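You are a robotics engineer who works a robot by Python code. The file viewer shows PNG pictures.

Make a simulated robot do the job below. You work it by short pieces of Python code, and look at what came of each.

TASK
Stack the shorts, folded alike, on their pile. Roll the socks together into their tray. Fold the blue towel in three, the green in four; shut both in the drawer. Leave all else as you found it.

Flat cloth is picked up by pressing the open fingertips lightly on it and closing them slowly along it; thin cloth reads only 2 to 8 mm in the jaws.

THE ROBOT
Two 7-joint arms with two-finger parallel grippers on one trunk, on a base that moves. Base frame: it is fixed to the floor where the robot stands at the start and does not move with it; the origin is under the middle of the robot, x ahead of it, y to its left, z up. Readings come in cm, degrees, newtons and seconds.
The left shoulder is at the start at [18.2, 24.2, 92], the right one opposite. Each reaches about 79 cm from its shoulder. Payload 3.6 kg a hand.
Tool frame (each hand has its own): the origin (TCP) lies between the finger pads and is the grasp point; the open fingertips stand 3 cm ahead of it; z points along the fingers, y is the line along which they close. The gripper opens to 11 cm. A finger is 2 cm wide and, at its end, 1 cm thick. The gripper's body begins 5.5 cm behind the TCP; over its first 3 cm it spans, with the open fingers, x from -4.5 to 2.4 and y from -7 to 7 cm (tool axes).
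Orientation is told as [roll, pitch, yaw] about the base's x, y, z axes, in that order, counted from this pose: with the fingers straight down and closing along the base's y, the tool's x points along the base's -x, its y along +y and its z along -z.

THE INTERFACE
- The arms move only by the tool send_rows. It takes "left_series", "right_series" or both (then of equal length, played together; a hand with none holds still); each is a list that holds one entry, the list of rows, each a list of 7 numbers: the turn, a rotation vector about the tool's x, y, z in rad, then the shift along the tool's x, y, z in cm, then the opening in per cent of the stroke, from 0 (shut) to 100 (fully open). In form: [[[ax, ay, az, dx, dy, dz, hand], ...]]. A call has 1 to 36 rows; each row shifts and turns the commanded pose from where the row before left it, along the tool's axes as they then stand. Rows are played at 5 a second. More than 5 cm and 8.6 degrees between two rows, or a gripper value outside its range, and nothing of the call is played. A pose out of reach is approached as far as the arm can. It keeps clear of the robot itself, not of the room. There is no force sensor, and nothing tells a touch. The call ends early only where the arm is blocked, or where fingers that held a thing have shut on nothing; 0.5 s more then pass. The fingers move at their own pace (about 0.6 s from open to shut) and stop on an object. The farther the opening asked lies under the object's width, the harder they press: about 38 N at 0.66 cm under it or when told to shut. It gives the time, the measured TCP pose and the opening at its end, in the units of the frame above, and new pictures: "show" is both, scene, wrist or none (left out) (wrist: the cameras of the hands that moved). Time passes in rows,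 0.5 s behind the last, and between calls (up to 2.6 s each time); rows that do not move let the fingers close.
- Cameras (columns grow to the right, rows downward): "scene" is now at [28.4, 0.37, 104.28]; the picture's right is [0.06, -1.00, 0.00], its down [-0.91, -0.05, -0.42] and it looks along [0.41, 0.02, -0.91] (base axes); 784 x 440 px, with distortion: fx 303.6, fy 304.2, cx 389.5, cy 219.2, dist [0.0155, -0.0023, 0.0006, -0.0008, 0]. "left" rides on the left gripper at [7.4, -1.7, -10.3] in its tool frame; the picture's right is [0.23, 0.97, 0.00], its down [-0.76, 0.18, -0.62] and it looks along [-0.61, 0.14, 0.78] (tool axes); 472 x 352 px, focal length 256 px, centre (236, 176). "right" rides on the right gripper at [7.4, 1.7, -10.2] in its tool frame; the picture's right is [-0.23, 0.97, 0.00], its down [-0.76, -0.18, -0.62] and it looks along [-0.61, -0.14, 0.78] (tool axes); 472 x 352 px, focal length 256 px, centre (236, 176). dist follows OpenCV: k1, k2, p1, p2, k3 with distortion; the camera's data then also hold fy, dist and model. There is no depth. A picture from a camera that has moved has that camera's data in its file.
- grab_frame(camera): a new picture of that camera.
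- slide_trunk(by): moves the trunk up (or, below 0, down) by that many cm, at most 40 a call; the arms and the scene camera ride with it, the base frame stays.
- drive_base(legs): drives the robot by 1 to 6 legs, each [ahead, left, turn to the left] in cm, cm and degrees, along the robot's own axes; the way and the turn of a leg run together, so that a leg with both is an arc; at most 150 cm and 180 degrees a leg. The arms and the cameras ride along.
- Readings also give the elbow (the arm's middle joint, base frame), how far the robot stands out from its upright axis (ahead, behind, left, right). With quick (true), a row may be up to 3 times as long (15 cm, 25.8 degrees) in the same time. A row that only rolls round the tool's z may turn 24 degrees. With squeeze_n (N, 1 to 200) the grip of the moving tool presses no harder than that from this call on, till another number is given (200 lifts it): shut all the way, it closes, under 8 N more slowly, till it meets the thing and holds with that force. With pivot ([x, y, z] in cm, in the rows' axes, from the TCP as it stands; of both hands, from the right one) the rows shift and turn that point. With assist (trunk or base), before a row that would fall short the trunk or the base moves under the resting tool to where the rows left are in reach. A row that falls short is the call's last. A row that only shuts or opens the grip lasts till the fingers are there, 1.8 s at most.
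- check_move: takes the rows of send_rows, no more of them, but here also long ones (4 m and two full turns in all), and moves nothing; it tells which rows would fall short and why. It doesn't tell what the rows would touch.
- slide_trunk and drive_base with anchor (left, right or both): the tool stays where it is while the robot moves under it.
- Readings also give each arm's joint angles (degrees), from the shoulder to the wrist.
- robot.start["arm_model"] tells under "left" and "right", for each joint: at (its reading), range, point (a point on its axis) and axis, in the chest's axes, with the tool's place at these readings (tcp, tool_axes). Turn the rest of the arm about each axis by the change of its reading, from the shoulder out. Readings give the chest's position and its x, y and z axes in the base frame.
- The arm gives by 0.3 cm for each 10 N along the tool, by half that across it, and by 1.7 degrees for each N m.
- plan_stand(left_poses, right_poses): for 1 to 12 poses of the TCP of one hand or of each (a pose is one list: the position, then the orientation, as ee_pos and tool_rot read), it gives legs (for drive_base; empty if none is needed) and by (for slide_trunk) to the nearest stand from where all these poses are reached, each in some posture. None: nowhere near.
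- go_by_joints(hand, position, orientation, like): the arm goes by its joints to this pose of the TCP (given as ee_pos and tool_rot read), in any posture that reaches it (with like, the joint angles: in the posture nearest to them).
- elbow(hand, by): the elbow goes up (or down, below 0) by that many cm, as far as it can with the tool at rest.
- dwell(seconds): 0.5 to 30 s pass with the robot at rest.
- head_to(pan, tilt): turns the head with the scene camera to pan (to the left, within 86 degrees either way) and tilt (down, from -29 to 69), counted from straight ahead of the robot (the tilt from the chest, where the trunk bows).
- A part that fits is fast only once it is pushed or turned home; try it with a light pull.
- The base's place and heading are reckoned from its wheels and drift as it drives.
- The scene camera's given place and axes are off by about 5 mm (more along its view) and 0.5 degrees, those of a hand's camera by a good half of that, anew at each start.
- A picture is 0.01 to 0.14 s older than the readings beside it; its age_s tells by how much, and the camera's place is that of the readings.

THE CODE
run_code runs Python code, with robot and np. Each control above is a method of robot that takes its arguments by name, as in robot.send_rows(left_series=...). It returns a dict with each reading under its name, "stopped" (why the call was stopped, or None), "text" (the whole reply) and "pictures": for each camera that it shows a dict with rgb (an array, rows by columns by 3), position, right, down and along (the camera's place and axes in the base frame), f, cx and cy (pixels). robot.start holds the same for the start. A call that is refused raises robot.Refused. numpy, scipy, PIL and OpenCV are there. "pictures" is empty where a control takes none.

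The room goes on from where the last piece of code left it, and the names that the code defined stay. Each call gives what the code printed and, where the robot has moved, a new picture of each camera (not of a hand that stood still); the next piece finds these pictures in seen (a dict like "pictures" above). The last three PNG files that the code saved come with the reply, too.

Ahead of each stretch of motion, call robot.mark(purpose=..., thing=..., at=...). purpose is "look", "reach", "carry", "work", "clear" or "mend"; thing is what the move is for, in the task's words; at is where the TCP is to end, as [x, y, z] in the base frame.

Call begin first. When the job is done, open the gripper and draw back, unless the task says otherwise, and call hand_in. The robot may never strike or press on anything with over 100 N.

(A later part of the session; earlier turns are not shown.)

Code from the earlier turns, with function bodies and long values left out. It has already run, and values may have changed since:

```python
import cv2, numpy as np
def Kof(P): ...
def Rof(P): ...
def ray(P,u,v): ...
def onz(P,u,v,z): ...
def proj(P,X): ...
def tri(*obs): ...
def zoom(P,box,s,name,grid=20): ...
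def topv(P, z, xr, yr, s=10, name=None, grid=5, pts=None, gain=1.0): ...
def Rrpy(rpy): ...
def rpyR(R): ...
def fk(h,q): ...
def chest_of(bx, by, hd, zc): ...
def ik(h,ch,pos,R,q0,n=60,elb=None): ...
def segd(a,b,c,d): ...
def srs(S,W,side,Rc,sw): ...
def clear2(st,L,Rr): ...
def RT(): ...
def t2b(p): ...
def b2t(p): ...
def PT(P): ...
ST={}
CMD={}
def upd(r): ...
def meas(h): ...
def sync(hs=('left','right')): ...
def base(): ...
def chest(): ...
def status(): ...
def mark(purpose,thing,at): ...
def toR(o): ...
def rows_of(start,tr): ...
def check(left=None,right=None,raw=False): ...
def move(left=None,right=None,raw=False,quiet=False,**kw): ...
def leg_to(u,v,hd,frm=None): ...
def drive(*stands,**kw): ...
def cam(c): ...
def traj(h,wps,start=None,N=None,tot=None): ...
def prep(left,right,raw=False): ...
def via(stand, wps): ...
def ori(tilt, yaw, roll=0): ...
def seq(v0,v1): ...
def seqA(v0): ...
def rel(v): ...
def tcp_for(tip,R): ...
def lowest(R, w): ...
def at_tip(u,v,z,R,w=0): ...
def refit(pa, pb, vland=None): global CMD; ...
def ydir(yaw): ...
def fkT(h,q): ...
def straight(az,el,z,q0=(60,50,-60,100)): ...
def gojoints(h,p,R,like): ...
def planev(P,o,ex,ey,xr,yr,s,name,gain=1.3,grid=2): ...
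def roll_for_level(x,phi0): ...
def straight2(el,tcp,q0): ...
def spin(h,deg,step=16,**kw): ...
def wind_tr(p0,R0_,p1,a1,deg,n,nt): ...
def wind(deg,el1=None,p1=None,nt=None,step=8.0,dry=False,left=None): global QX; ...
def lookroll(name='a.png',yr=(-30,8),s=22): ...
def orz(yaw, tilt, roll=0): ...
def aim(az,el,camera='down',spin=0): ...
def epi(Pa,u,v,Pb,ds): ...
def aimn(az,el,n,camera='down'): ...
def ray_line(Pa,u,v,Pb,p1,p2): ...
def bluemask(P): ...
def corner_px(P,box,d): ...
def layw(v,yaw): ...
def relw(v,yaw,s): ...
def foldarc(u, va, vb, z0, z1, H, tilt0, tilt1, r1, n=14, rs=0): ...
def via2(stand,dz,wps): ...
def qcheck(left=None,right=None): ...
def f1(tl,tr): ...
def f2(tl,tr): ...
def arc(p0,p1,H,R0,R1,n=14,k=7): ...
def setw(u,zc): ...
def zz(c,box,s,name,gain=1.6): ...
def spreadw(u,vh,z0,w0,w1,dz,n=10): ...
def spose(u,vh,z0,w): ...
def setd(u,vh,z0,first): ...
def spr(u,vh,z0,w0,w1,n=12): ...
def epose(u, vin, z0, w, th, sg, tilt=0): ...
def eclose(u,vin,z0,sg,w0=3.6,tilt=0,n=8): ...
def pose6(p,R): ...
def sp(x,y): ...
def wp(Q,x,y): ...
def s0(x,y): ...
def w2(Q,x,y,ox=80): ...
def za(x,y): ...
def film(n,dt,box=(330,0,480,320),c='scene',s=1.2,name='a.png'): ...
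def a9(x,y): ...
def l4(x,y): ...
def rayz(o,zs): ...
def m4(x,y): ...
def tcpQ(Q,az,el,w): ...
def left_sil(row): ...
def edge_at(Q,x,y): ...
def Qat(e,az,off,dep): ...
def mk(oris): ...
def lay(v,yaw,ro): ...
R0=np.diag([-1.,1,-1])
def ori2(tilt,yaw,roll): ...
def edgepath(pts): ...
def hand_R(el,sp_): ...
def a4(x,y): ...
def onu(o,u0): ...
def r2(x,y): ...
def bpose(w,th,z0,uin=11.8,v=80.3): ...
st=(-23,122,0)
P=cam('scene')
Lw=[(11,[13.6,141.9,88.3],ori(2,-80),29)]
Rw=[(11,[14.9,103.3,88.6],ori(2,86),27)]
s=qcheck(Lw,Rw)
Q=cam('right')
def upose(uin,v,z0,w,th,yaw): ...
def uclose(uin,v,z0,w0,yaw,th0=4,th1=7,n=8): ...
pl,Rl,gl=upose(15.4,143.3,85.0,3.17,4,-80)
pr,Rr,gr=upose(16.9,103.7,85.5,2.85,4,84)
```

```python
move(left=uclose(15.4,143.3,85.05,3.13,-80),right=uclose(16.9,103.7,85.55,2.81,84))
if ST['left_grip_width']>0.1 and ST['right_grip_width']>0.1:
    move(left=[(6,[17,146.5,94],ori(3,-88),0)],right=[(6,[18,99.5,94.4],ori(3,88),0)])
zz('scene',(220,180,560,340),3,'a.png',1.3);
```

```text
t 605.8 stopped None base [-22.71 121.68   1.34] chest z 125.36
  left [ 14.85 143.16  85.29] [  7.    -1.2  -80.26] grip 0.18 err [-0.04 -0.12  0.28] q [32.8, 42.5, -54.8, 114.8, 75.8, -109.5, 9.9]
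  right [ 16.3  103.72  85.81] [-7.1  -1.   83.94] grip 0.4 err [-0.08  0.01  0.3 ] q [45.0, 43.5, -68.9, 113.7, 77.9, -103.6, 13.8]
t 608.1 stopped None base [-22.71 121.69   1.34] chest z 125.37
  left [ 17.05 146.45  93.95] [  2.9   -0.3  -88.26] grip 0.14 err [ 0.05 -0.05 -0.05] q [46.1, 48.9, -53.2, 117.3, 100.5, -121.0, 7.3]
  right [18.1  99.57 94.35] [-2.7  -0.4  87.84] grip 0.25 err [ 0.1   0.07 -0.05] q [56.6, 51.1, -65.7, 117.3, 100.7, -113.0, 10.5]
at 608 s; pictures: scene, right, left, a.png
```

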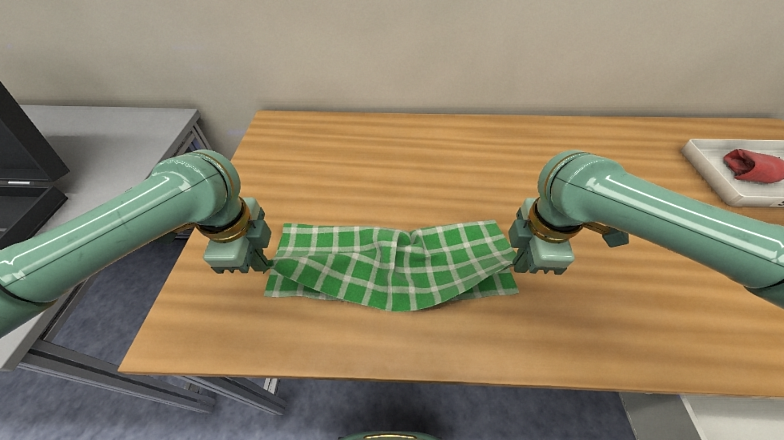

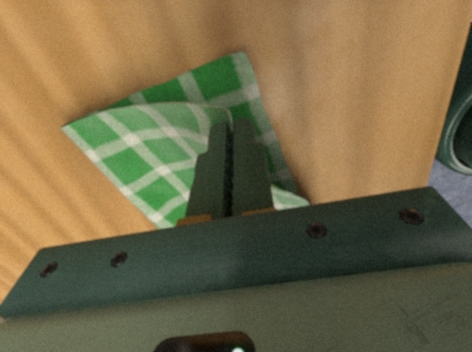

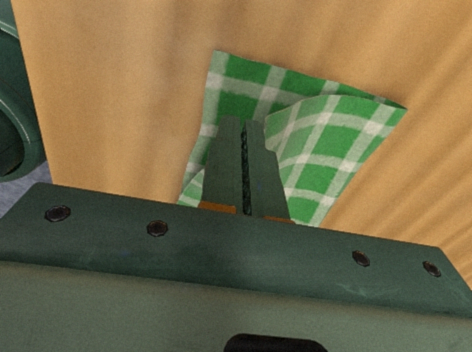

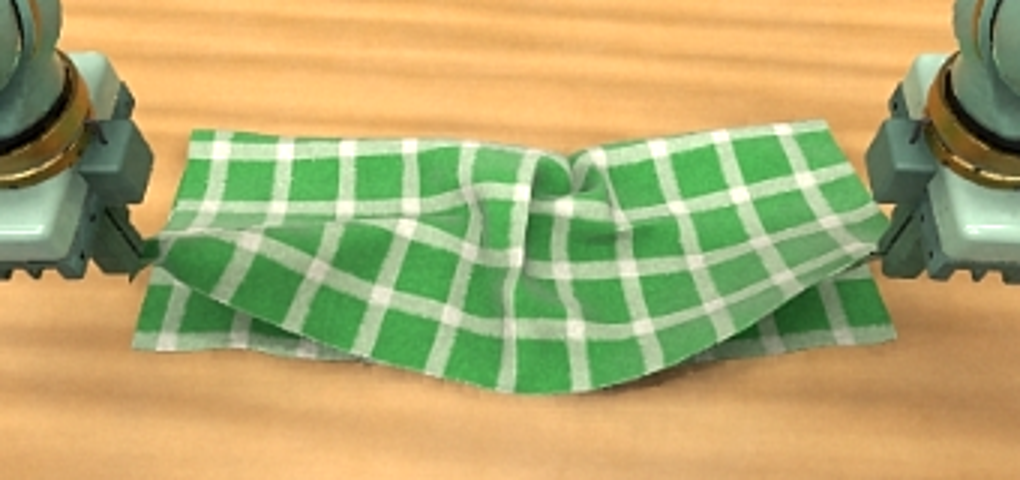

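```python
Lw=[(5,[21,148.3,104],ori(3,-90),0),(6,[20,148.6,116],ori(3,-90),0),(5,[17,148.6,124.5],ori(5,-90),0)]
Rw=[(5,[21,97.2,104.4],ori(3,90),0),(6,[20,96.6,116.4],ori(3,90),0),(5,[17,96.6,124.9],ori(5,90),0)]
s=qcheck(Lw,Rw); print(s)
if 'every row' in s:
    mark('mend','green towel',[17,122.6,124.7])
    move(left=Lw,right=Rw); upd(robot.dwell(seconds=2))
P=cam('scene'); planev(P,np.array([17.2,0,0.]),np.array([0,-1.,0]),np.array([0,0,1.]),(-156,-90),(78,130),14,'a.png',1.3,2)
```

```text
every row is in reach
t 615.0 stopped None base [-22.71 121.69   1.34] chest z 125.44
  left [ 17.01 148.53 124.48] [  4.9   -0.1  -90.06] grip 0.14 err [ 0.01 -0.07 -0.02] q [116.8, 55.7, -81.3, 112.6, 158.6, -135.4, 19.7]
  right [ 17.04  96.66 124.95] [-5.    0.   89.74] grip 0.25 err [0.04 0.06 0.05] q [119.5, 56.6, -82.9, 114.4, 160.1, -135.0, 23.1]
at 617 s; pictures: scene, right, left, a.png
```

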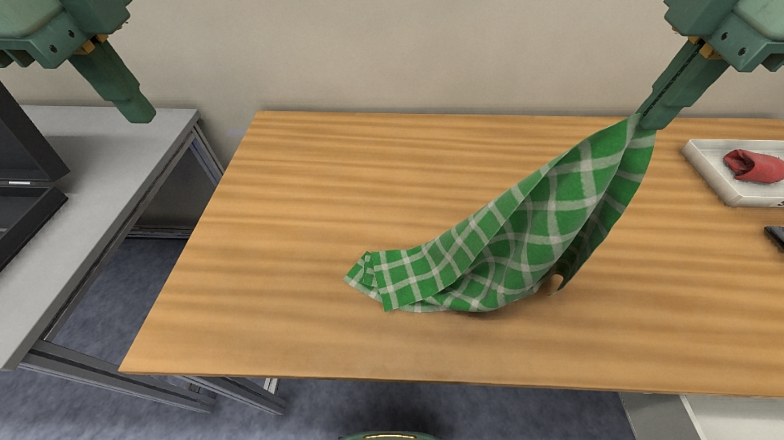

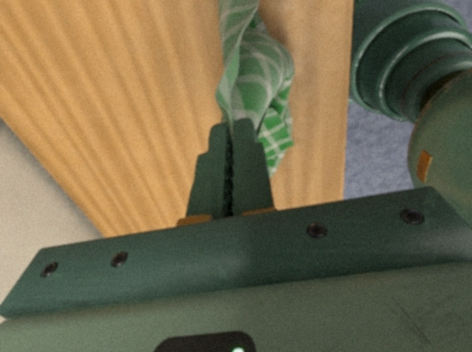

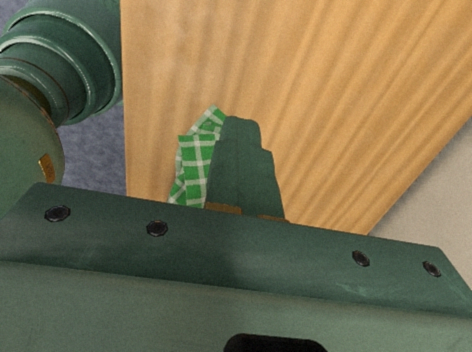

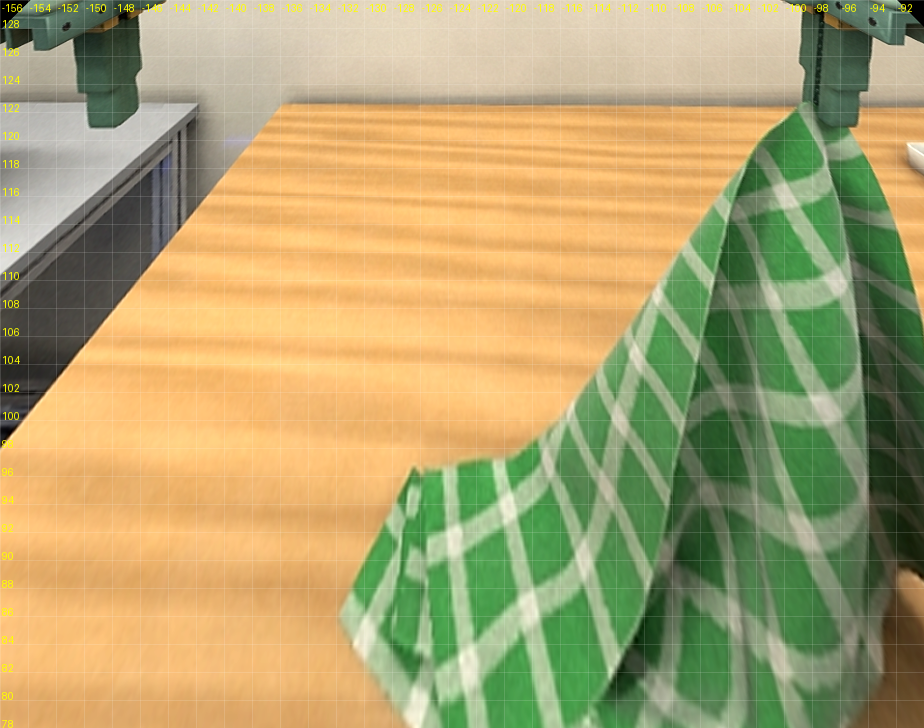

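```python
topv(P,82.5,(5,35),(105,140),28,'t.png',grid=1,gain=1.2);
```

```text
at 617 s; pictures: t.png
```

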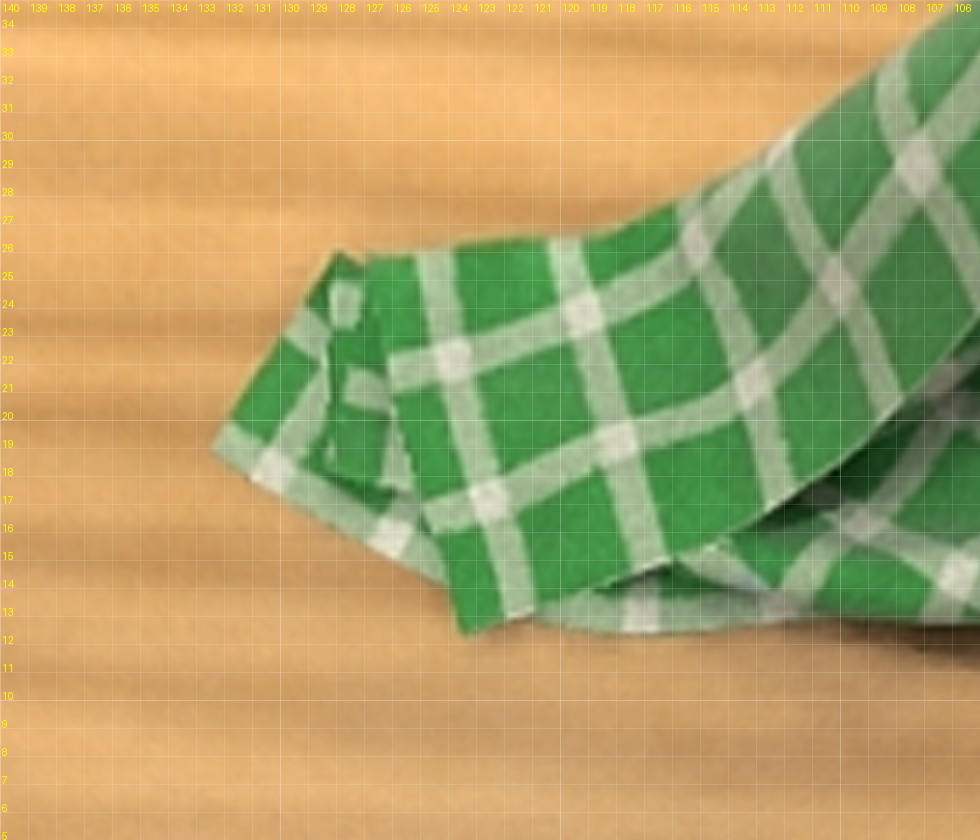

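```python
Rd=ori(10,-75); yv=Rd[:,1]*np.sign(Rd[0,1])
def dragpose(u,v,z,w=4.4):
    # near finger's outer corner at (u,v), z = contact height as an upright TCP would read it
    p=np.array([u,v,z-3.])+(w/2+1)*yv-3*Rd[:,2]; return p
Lw=[(14,dragpose(12.9,122.6,88.5),Rd,40)]
s=qcheck(Lw+[(3,dragpose(12.9,122.6,85)),(5,dragpose(9,121.7,85))]); print(s)
if 'every row' in s:
    mark('mend','green towel',dragpose(9,121.7,85))
    move(left=Lw)
Q=cam('left'); topv(Q,82.3,(7,21),(115,131),50,'left.png',grid=1,gain=1.3);
```

```text
every row is in reach
t 622.9 stopped None base [-22.71 121.69   1.34] chest z 125.36
  left [ 15.44 123.31  88.96] [  9.7   -2.5  -75.36] grip 4.43 err [ 0.02 -0.12 -0.03] q [68.9, 15.0, -94.3, 103.8, 84.8, -103.7, 47.7]
  right [ 17.1   96.59 124.85] [-4.9   0.   89.84] grip 0.25 err [ 0.1  -0.01 -0.05] q [119.6, 56.6, -82.9, 114.3, 160.3, -135.2, 23.2]
at 623 s; pictures: scene, left, left.png
```

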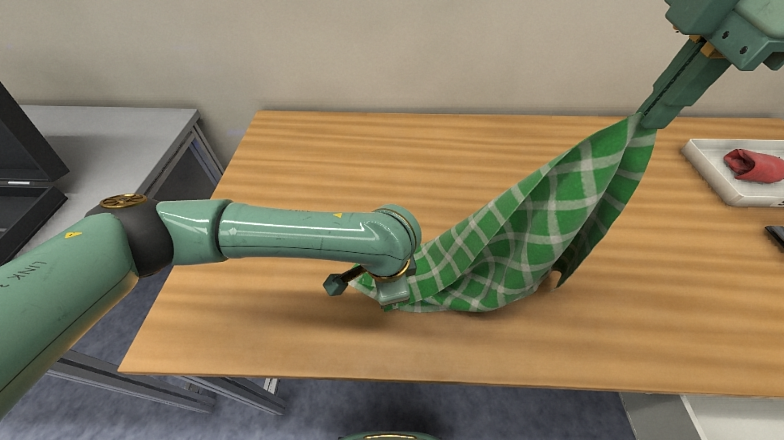

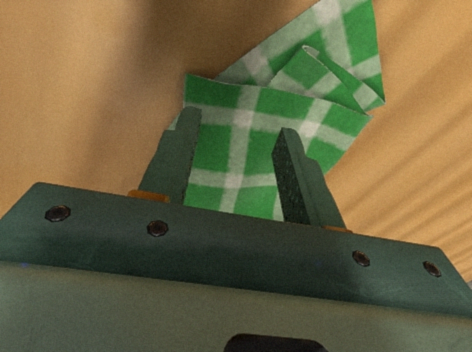

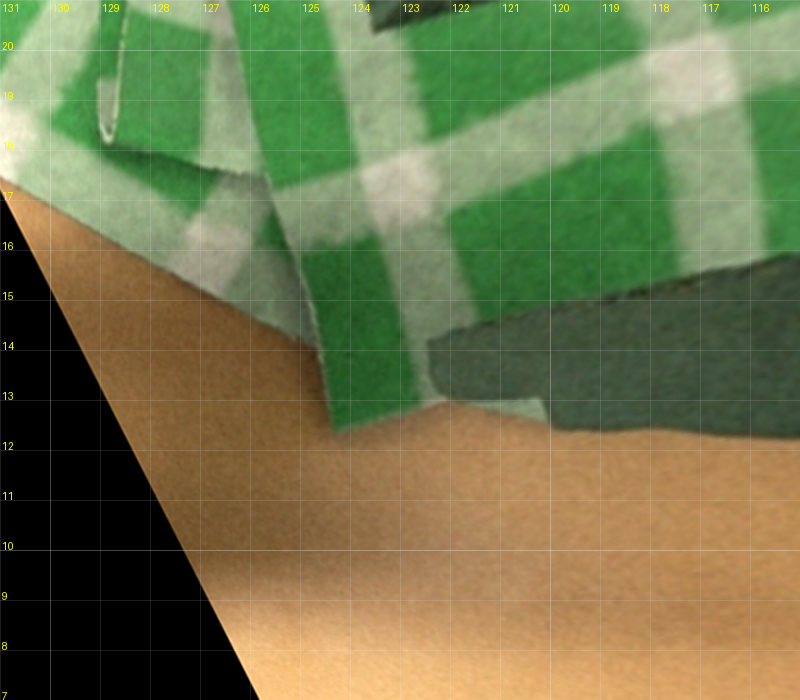

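```python
Lw=[(3,dragpose(12.75,124.2,85.9),Rd,40),(2,dragpose(12.75,124.2,84.9),Rd,40),(6,dragpose(8.8,123.2,84.9),Rd,40),(3,dragpose(8.3,123.1,87),Rd,40)]
s=qcheck(Lw); print(s)
if 'every row' in s:
    move(left=Lw[:3]); move(left=Lw[3:],quiet=True)
Q=cam('left'); topv(Q,82.3,(5,21),(115,131),45,'left.png',grid=1,gain=1.3);
```

```text
every row is in reach
t 625.5 stopped None base [-22.71 121.68   1.34] chest z 125.36
  left [ 11.51 123.92  85.7 ] [  9.6   -2.8  -75.36] grip 4.36 err [ 0.19 -0.11  0.31] q [63.9, 16.4, -97.7, 107.9, 77.9, -102.7, 51.8]
  right [ 17.07  96.59 124.85] [-4.9   0.   89.74] grip 0.25 err [ 0.07 -0.01 -0.05] q [119.5, 56.6, -82.9, 114.3, 160.3, -135.2, 23.1]
at 627 s; pictures: scene, left, left.png
```

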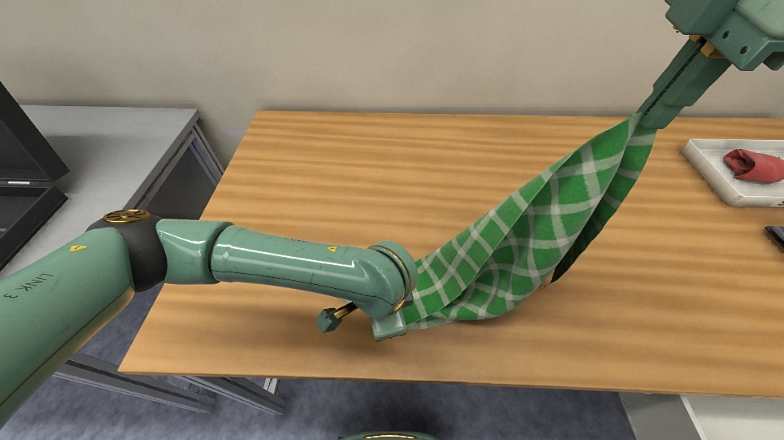

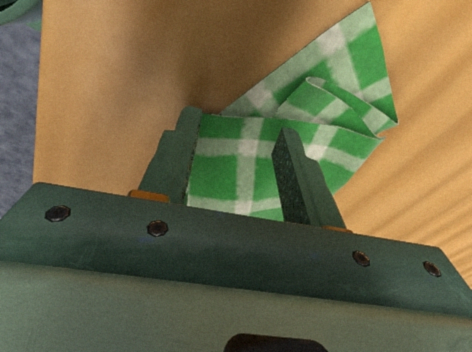

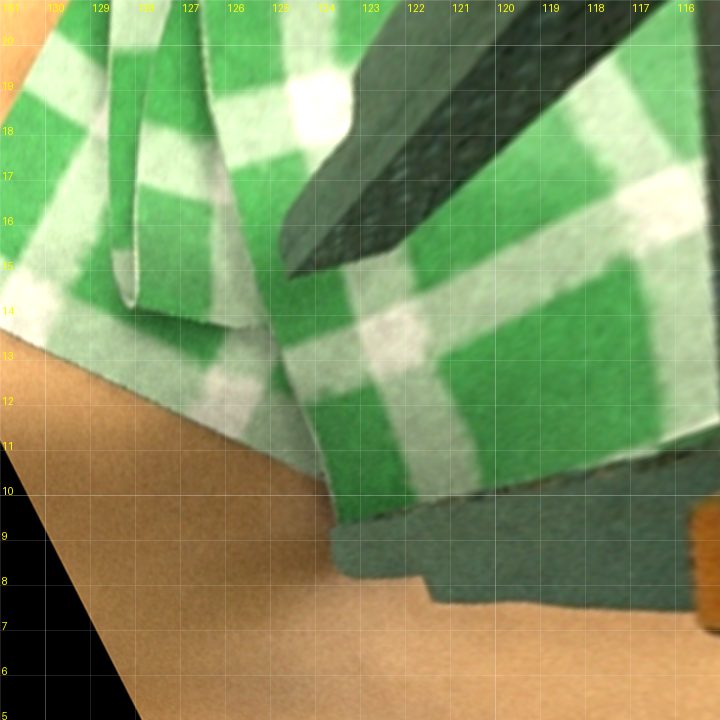

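```python
def upose2(uin,vin,z0,w,th,yaw):
    # lean about the line across the jaws: the near finger is the lower one
    R=Rrpy([0,0,yaw+90])@np.linalg.inv(R0)@ori(th,-90); y=R[:,1]*np.sign(R[0,1])
    p=np.array([uin,vin,0])-w/2*y-3*R[:,2]; p[2]=z0-w/2*y[2]-3*(1+R[2,2]); return p,R,w/11*100
pl,Rl,gl=upose2(10.5,122.55,87.2,2.9,4,-115); print(rpyR(Rl),pl)
Lw=[(6,pl,Rl,gl)]
s=qcheck(Lw); print(s)
if 'every row' in s: move(left=Lw)
Q=cam('left'); topv(Q,82.3,(4,18),(116,131),50,'left.png',grid=1,gain=1.3);
```

```text
[   4.    0. -115.] [  9.   123.25  87.09]
every row is in reach
t 628.9 stopped None base [-22.71 121.69   1.34] chest z 125.36
  left [  9.04 123.19  87.08] [   4.3     0.   -115.26] grip 2.81 err [ 0.04 -0.05 -0.01] q [66.8, 16.0, -98.7, 110.4, 85.4, -100.7, 12.9]
  right [ 17.09  96.62 124.86] [-4.9   0.   89.84] grip 0.25 err [ 0.09  0.02 -0.04] q [119.6, 56.6, -82.9, 114.3, 160.3, -135.2, 23.1]
at 629 s; pictures: scene, left, left.png
```

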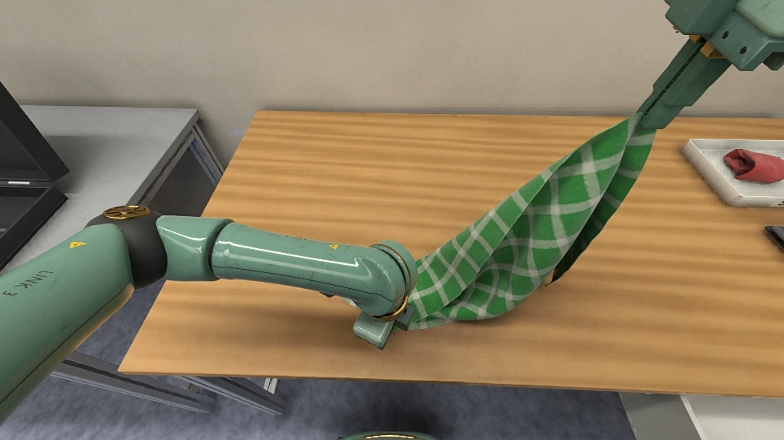

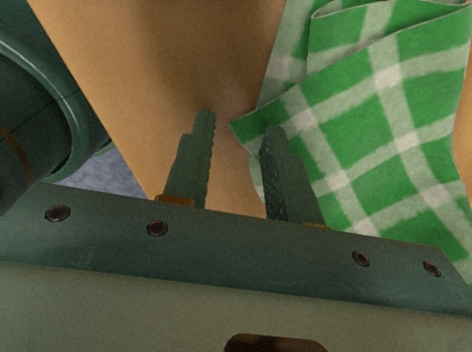

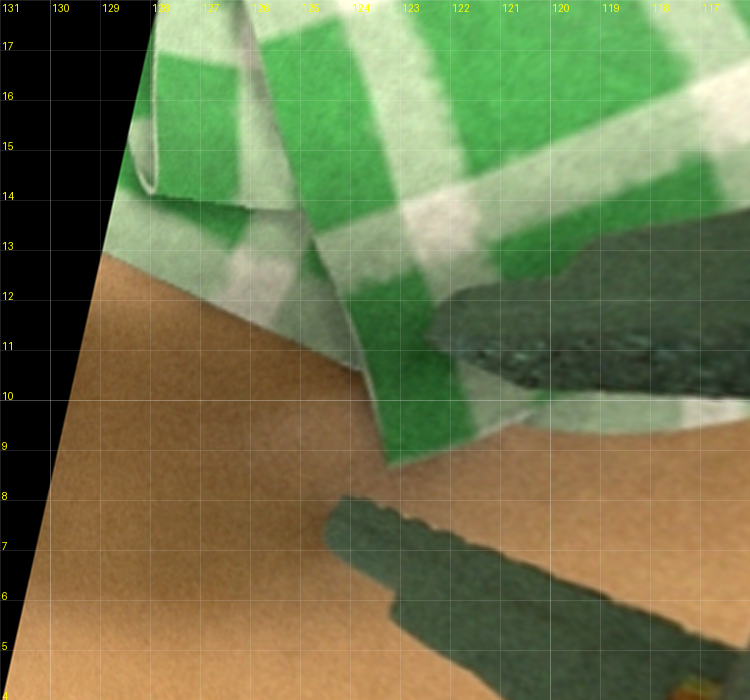

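```python
import inspect
status()
```

```text
t 628.9 stopped None base [-22.71 121.69   1.34] chest z 125.36
  left [  9.04 123.19  87.08] [   4.3     0.   -115.26] grip 2.81 err [ 0.04 -0.05 -0.01] q [66.8, 16.0, -98.7, 110.4, 85.4, -100.7, 12.9]
  right [ 17.09  96.62 124.86] [-4.9   0.   89.84] grip 0.25 err [ 0.09  0.02 -0.04] q [119.6, 56.6, -82.9, 114.3, 160.3, -135.2, 23.1]
at 629 s; pictures: none, as the robot has not moved
```

```python
S=zz('scene',(0,0,784,440),1.6,'a.png',1.2)
L=zz('left',(0,0,472,352),2.2,'b.png',1.3)
topv(L,82.5,(0,22),(110,136),s=35,name='c.png',grid=2,gain=1.3)
print(L['position'],S['position'])
```

```text
[  9.83 130.99  97.12] [ -9.82 122.05 139.87]
at 629 s; pictures: a.png, b.png, c.png
```

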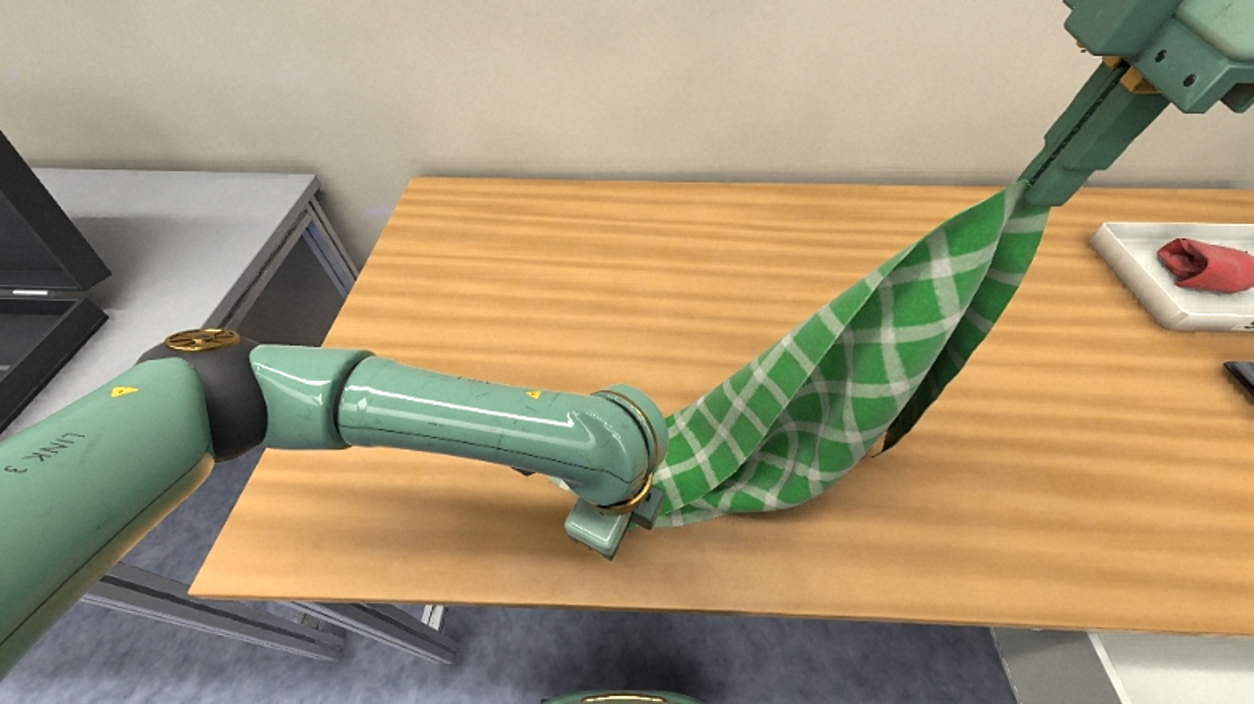

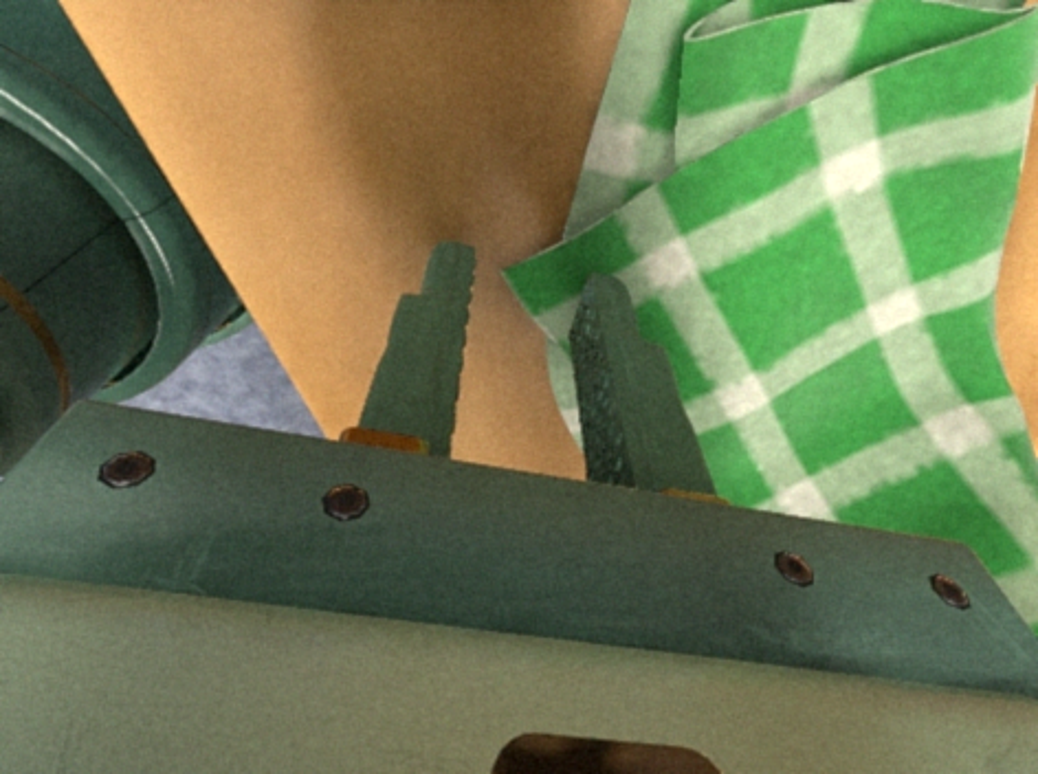

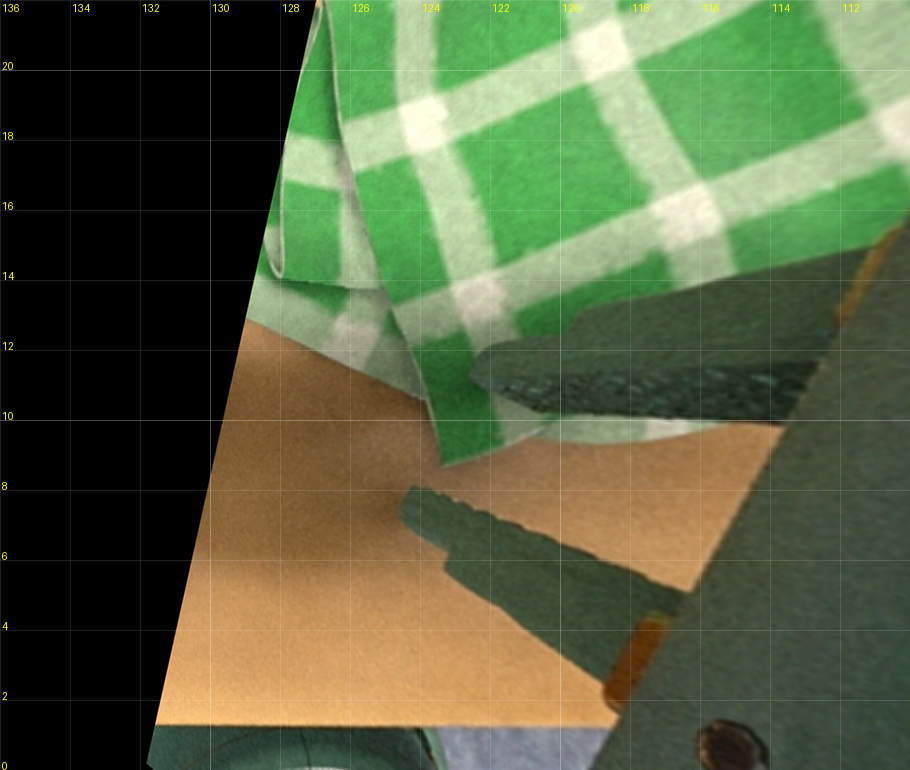

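```python
uin,vin=10.85,122.3
mark('mend','green towel',(10.6,122.4,85.0))
p,R,g_=upose2(uin,vin,85.0,3.1,4.5,-115)
W=[(2,p+np.array([0,0,1.0]),R,g_),(3,p,R,g_),(1,None,None,g_)]
for w,th in((2.4,5.5),(1.7,6.5),(1.0,7),(0.3,7)):
    p,R,g_=upose2(uin,vin,85.05,w,th,-115); W.append((2,p,R,g_ if w>0.4 else 0))
W.append((2,None,None,0))
s=qcheck(left=W); print(s)
if 'every row' in s:
    move(left=W)
    L=zz('left',(120,40,400,260),3.6,'b.png',1.4)
```

```text
every row is in reach
t 632.2 stopped None base [-22.71 121.69   1.34] chest z 125.36
  left [ 10.33 122.37  85.29] [   7.2     0.1  -115.06] grip 0.14 err [-0.05 -0.15  0.28] q [64.5, 15.0, -98.8, 106.5, 79.3, -97.6, 10.1]
  right [ 17.02  96.62 124.91] [-4.9   0.   89.84] grip 0.25 err [0.02 0.02 0.01] q [119.6, 56.6, -82.9, 114.3, 160.3, -135.2, 23.1]
at 632 s; pictures: scene, left, b.png
```

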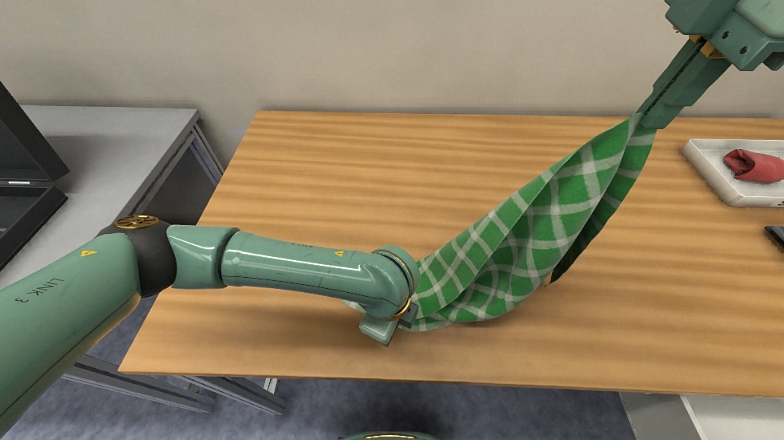

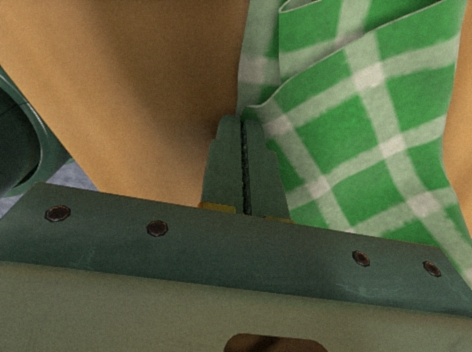

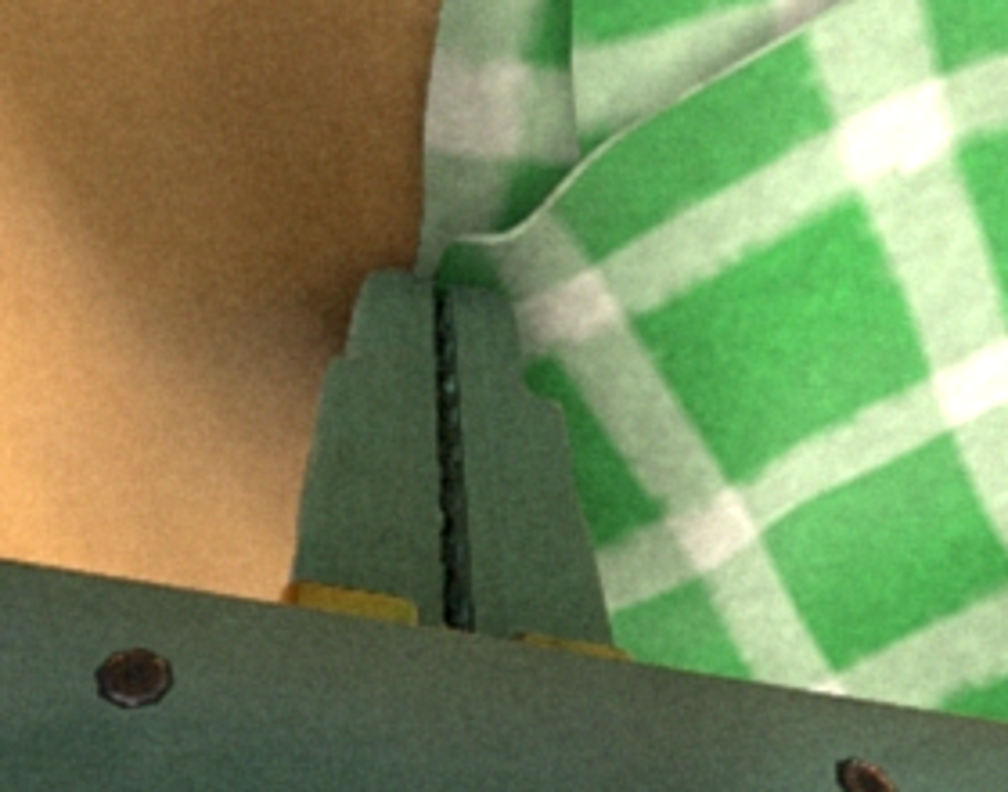

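```python
p,R=CMD['left']
mark('mend','green towel',p+np.array([0,0,3.5]))
move(left=[(4,p+np.array([0.3,0,3.5]),R,0)])
L=zz('left',(120,20,400,240),3.6,'b.png',1.4)
```

```text
t 633.5 stopped None base [-22.71 121.69   1.34] chest z 125.41
  left [ 10.7  122.44  88.52] [   7.2     0.1  -115.06] grip 0.14 err [ 0.01 -0.08  0.01] q [67.6, 15.6, -96.6, 110.1, 84.7, -101.8, 12.9]
  right [ 17.12  96.59 124.87] [-4.9   0.   89.84] grip 0.25 err [ 0.12 -0.01 -0.03] q [119.4, 56.6, -82.9, 114.4, 160.2, -135.1, 23.1]
at 633 s; pictures: scene, left, b.png
```

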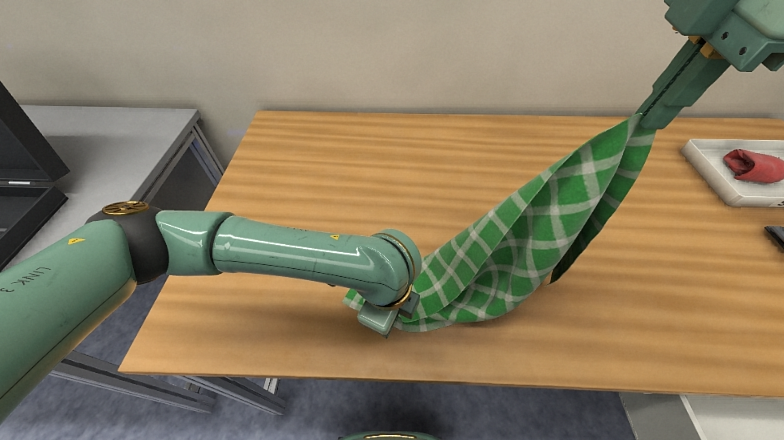

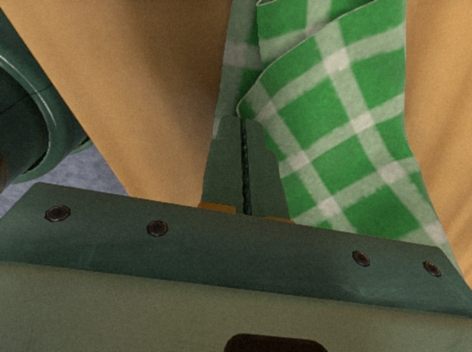

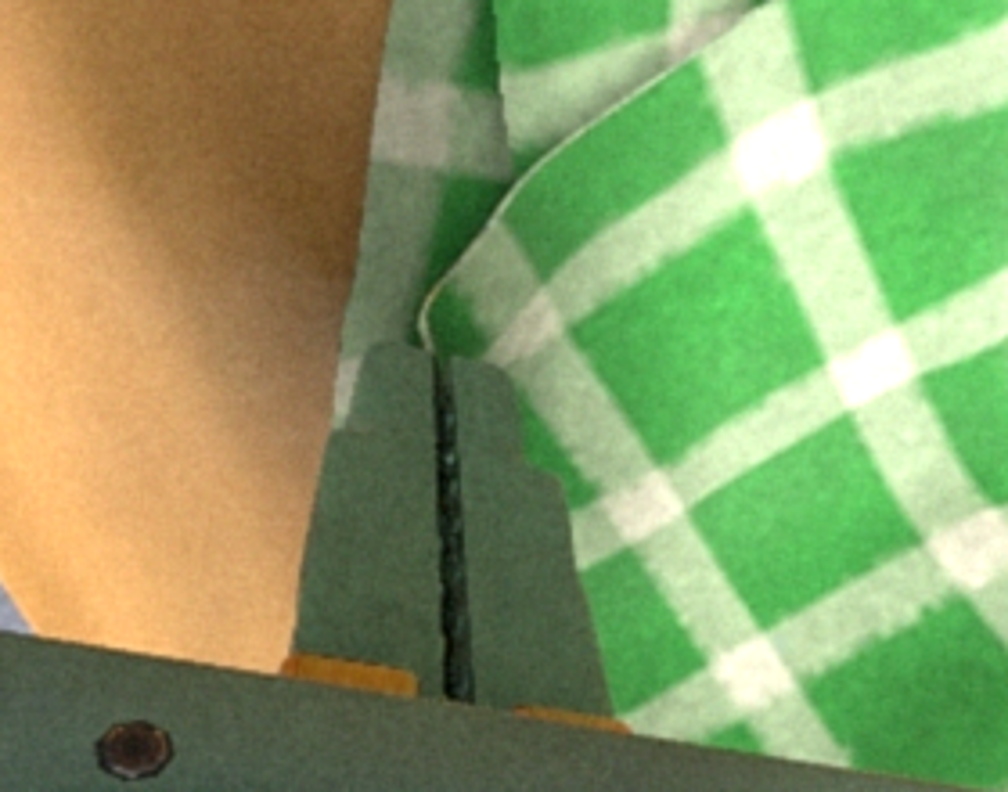

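```python
mark('mend','green towel',(5.5,125.5,86.3))
p1,R1,_=upose2(7.5,124.4,88.3,0.3,10,-112)
p2,R2,_=upose2(5.4,125.3,85.9,0.3,12,-110)
p3,R3,g3=upose2(5.4,125.3,86.2,3.6,8,-110)
p4,R4,g4=upose2(7.6,124.6,86.9,3.6,2,-110)
W=[(3,p1,R1,0),(4,p2,R2,0),(3,p3,R3,g3),(3,p4,R4,g4)]
s=qcheck(left=W); print(s)
if 'every row' in s:
    move(left=W)
    L=zz('left',(0,0,472,352),2.2,'b.png',1.3)
    topv(L,82.3,(-2,20),(112,136),s=35,name='c.png',grid=2,gain=1.3)
```

```text
every row is in reach
t 636.6 stopped None base [-22.71 121.69   1.34] chest z 125.41
  left [  5.84 125.12  86.86] [   2.1    -0.4  -110.06] grip 3.64 err [ 0.03 -0.13  0.02] q [65.1, 19.1, -100.0, 116.4, 85.7, -103.1, 22.2]
  right [ 17.11  96.61 124.88] [-4.9   0.   89.84] grip 0.25 err [ 0.11  0.01 -0.02] q [119.4, 56.6, -82.9, 114.4, 160.2, -135.1, 23.1]
at 637 s; pictures: scene, left, b.png, c.png
```

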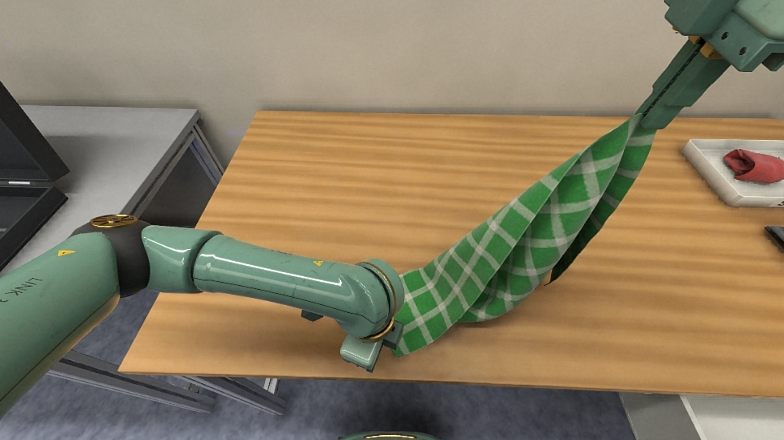

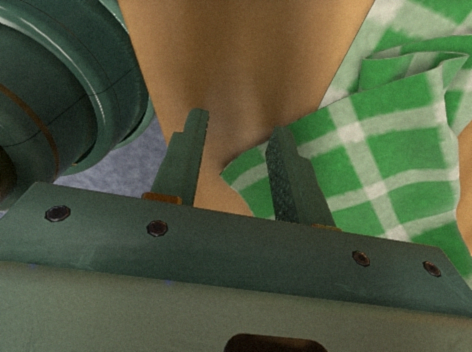

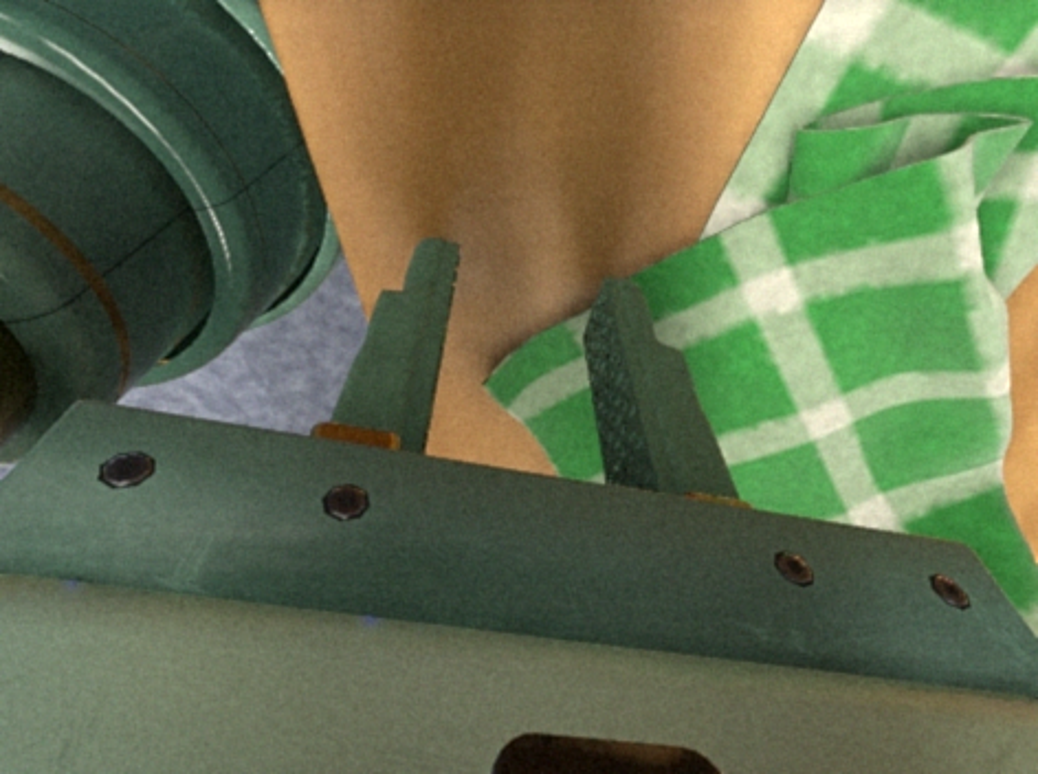

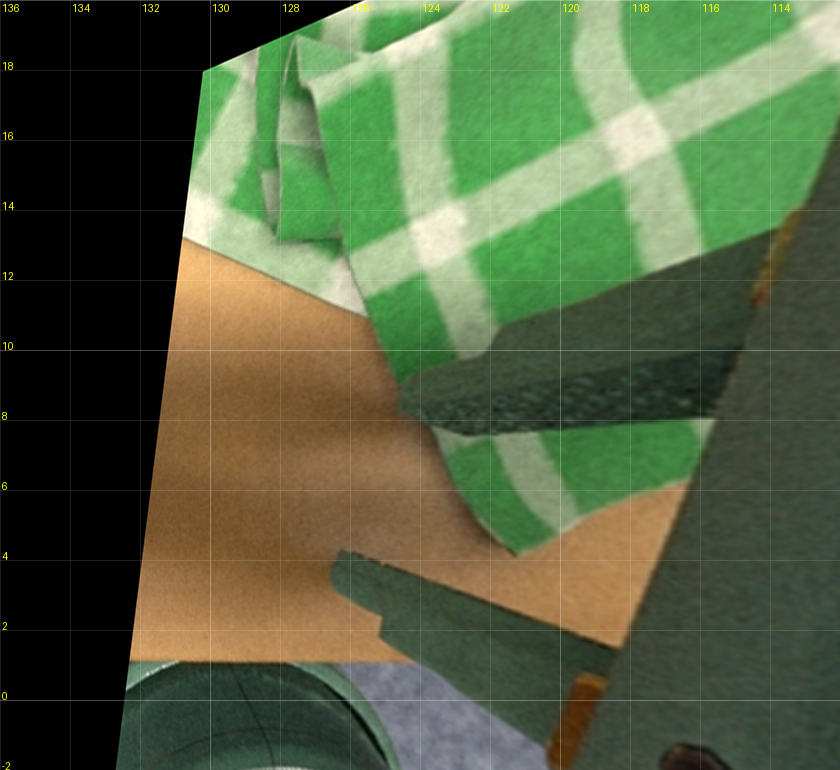

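```python
L1=L
mark('mend','green towel',(7.1,120.6,85.0))
Rg=ori(0,-107)
W=[(4,(7.0,120.7,87.3),Rg,3.4/11*100)]
s=qcheck(left=W); print(s)
if 'every row' in s:
    move(left=W)
    L2=zz('left',(120,40,400,260),3.6,'b.png',1.4)
    topv(L2,82.3,(-2,16),(112,130),s=45,name='c.png',grid=2,gain=1.3)
```

```text
every row is in reach
t 638.0 stopped None base [-22.71 121.69   1.34] chest z 125.41
  left [  7.   120.59  87.24] [   0.1    -0.1  -107.16] grip 3.31 err [ 0.   -0.11 -0.06] q [66.5, 10.1, -98.7, 107.0, 91.2, -103.9, 24.3]
  right [ 17.12  96.6  124.88] [-4.9   0.   89.84] grip 0.25 err [ 0.12  0.   -0.02] q [119.4, 56.6, -82.9, 114.4, 160.2, -135.1, 23.1]
at 638 s; pictures: scene, left, b.png, c.png
```

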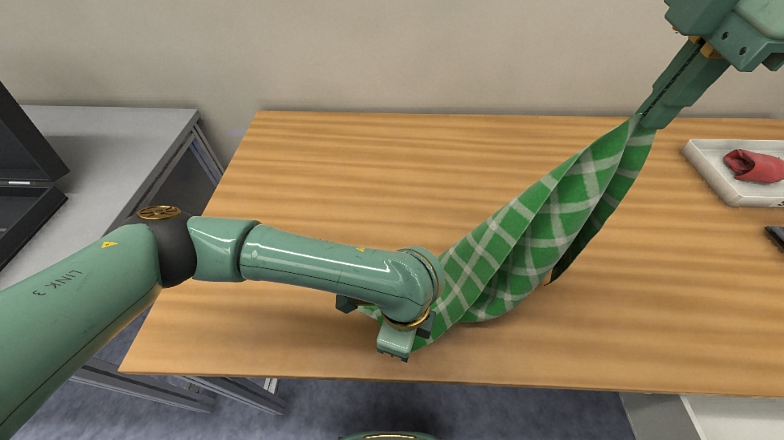

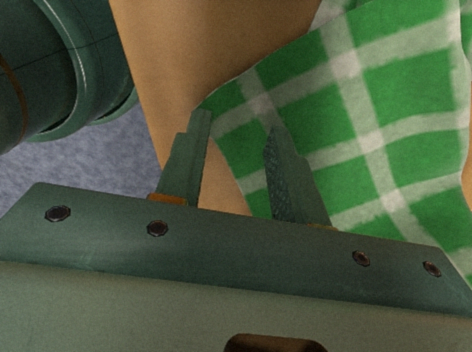

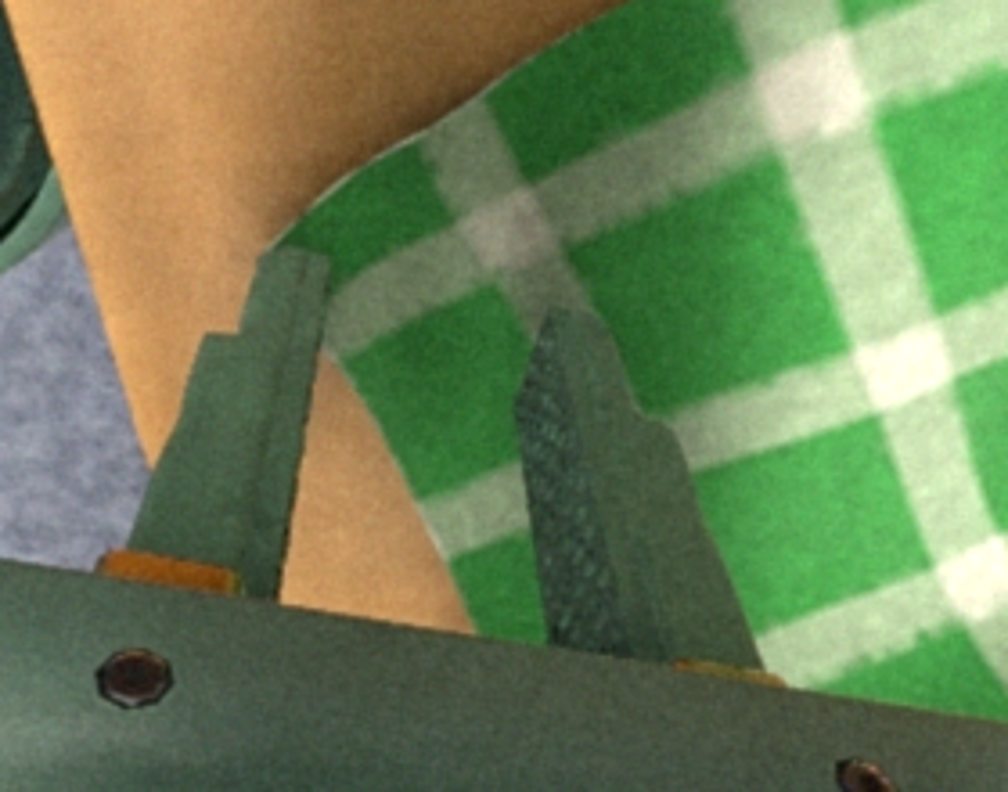

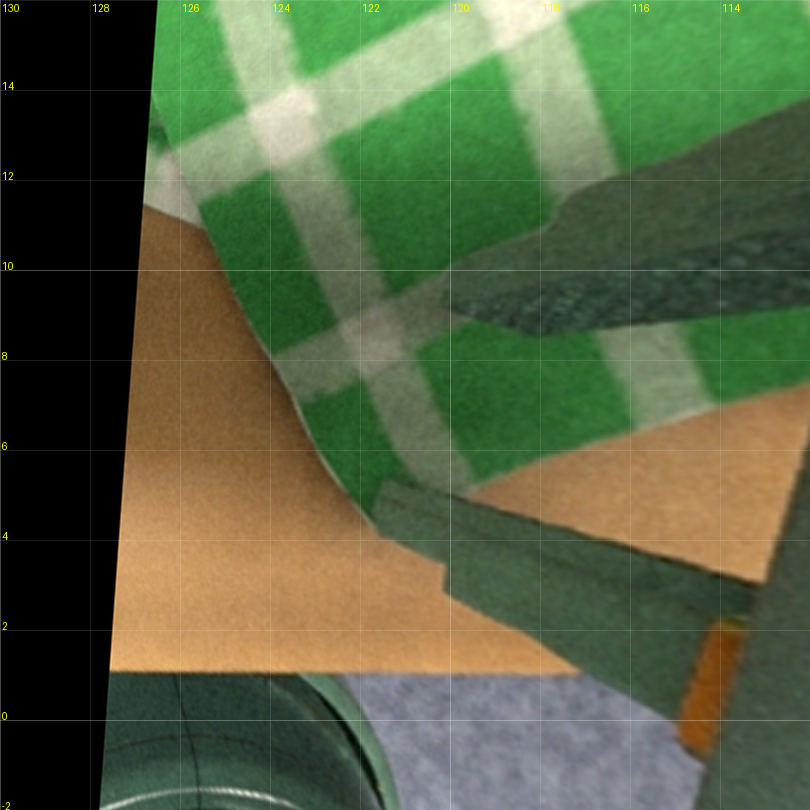

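```python
Rg=ori(0,-107); pg=np.array([7.15,120.55,84.9]); g0=3.5/11*100
mark('mend','green towel',pg)
W=[(2,pg+[0,0,0.9],Rg,g0),(2,pg,Rg,g0),(1,None,None,g0),(8,pg,Rg,0),(2,None,None,0)]
s=qcheck(left=W); print(s)
if 'every row' in s:
    move(left=W)
    L2=zz('left',(120,40,400,260),3.6,'b.png',1.4)
```

```text
every row is in reach
t 641.3 stopped None base [-22.71 121.69   1.34] chest z 125.41
  left [  7.28 120.34  85.27] [   0.6     0.   -107.06] grip 0.0 err [ 0.13 -0.21  0.37] q [64.1, 9.6, -99.3, 103.9, 87.5, -101.9, 21.9]
  right [ 17.09  96.6  124.88] [-4.9   0.   89.84] grip 0.25 err [ 0.09 -0.   -0.02] q [119.4, 56.6, -82.9, 114.4, 160.1, -135.1, 23.1]
at 641 s; pictures: scene, left, b.png
```

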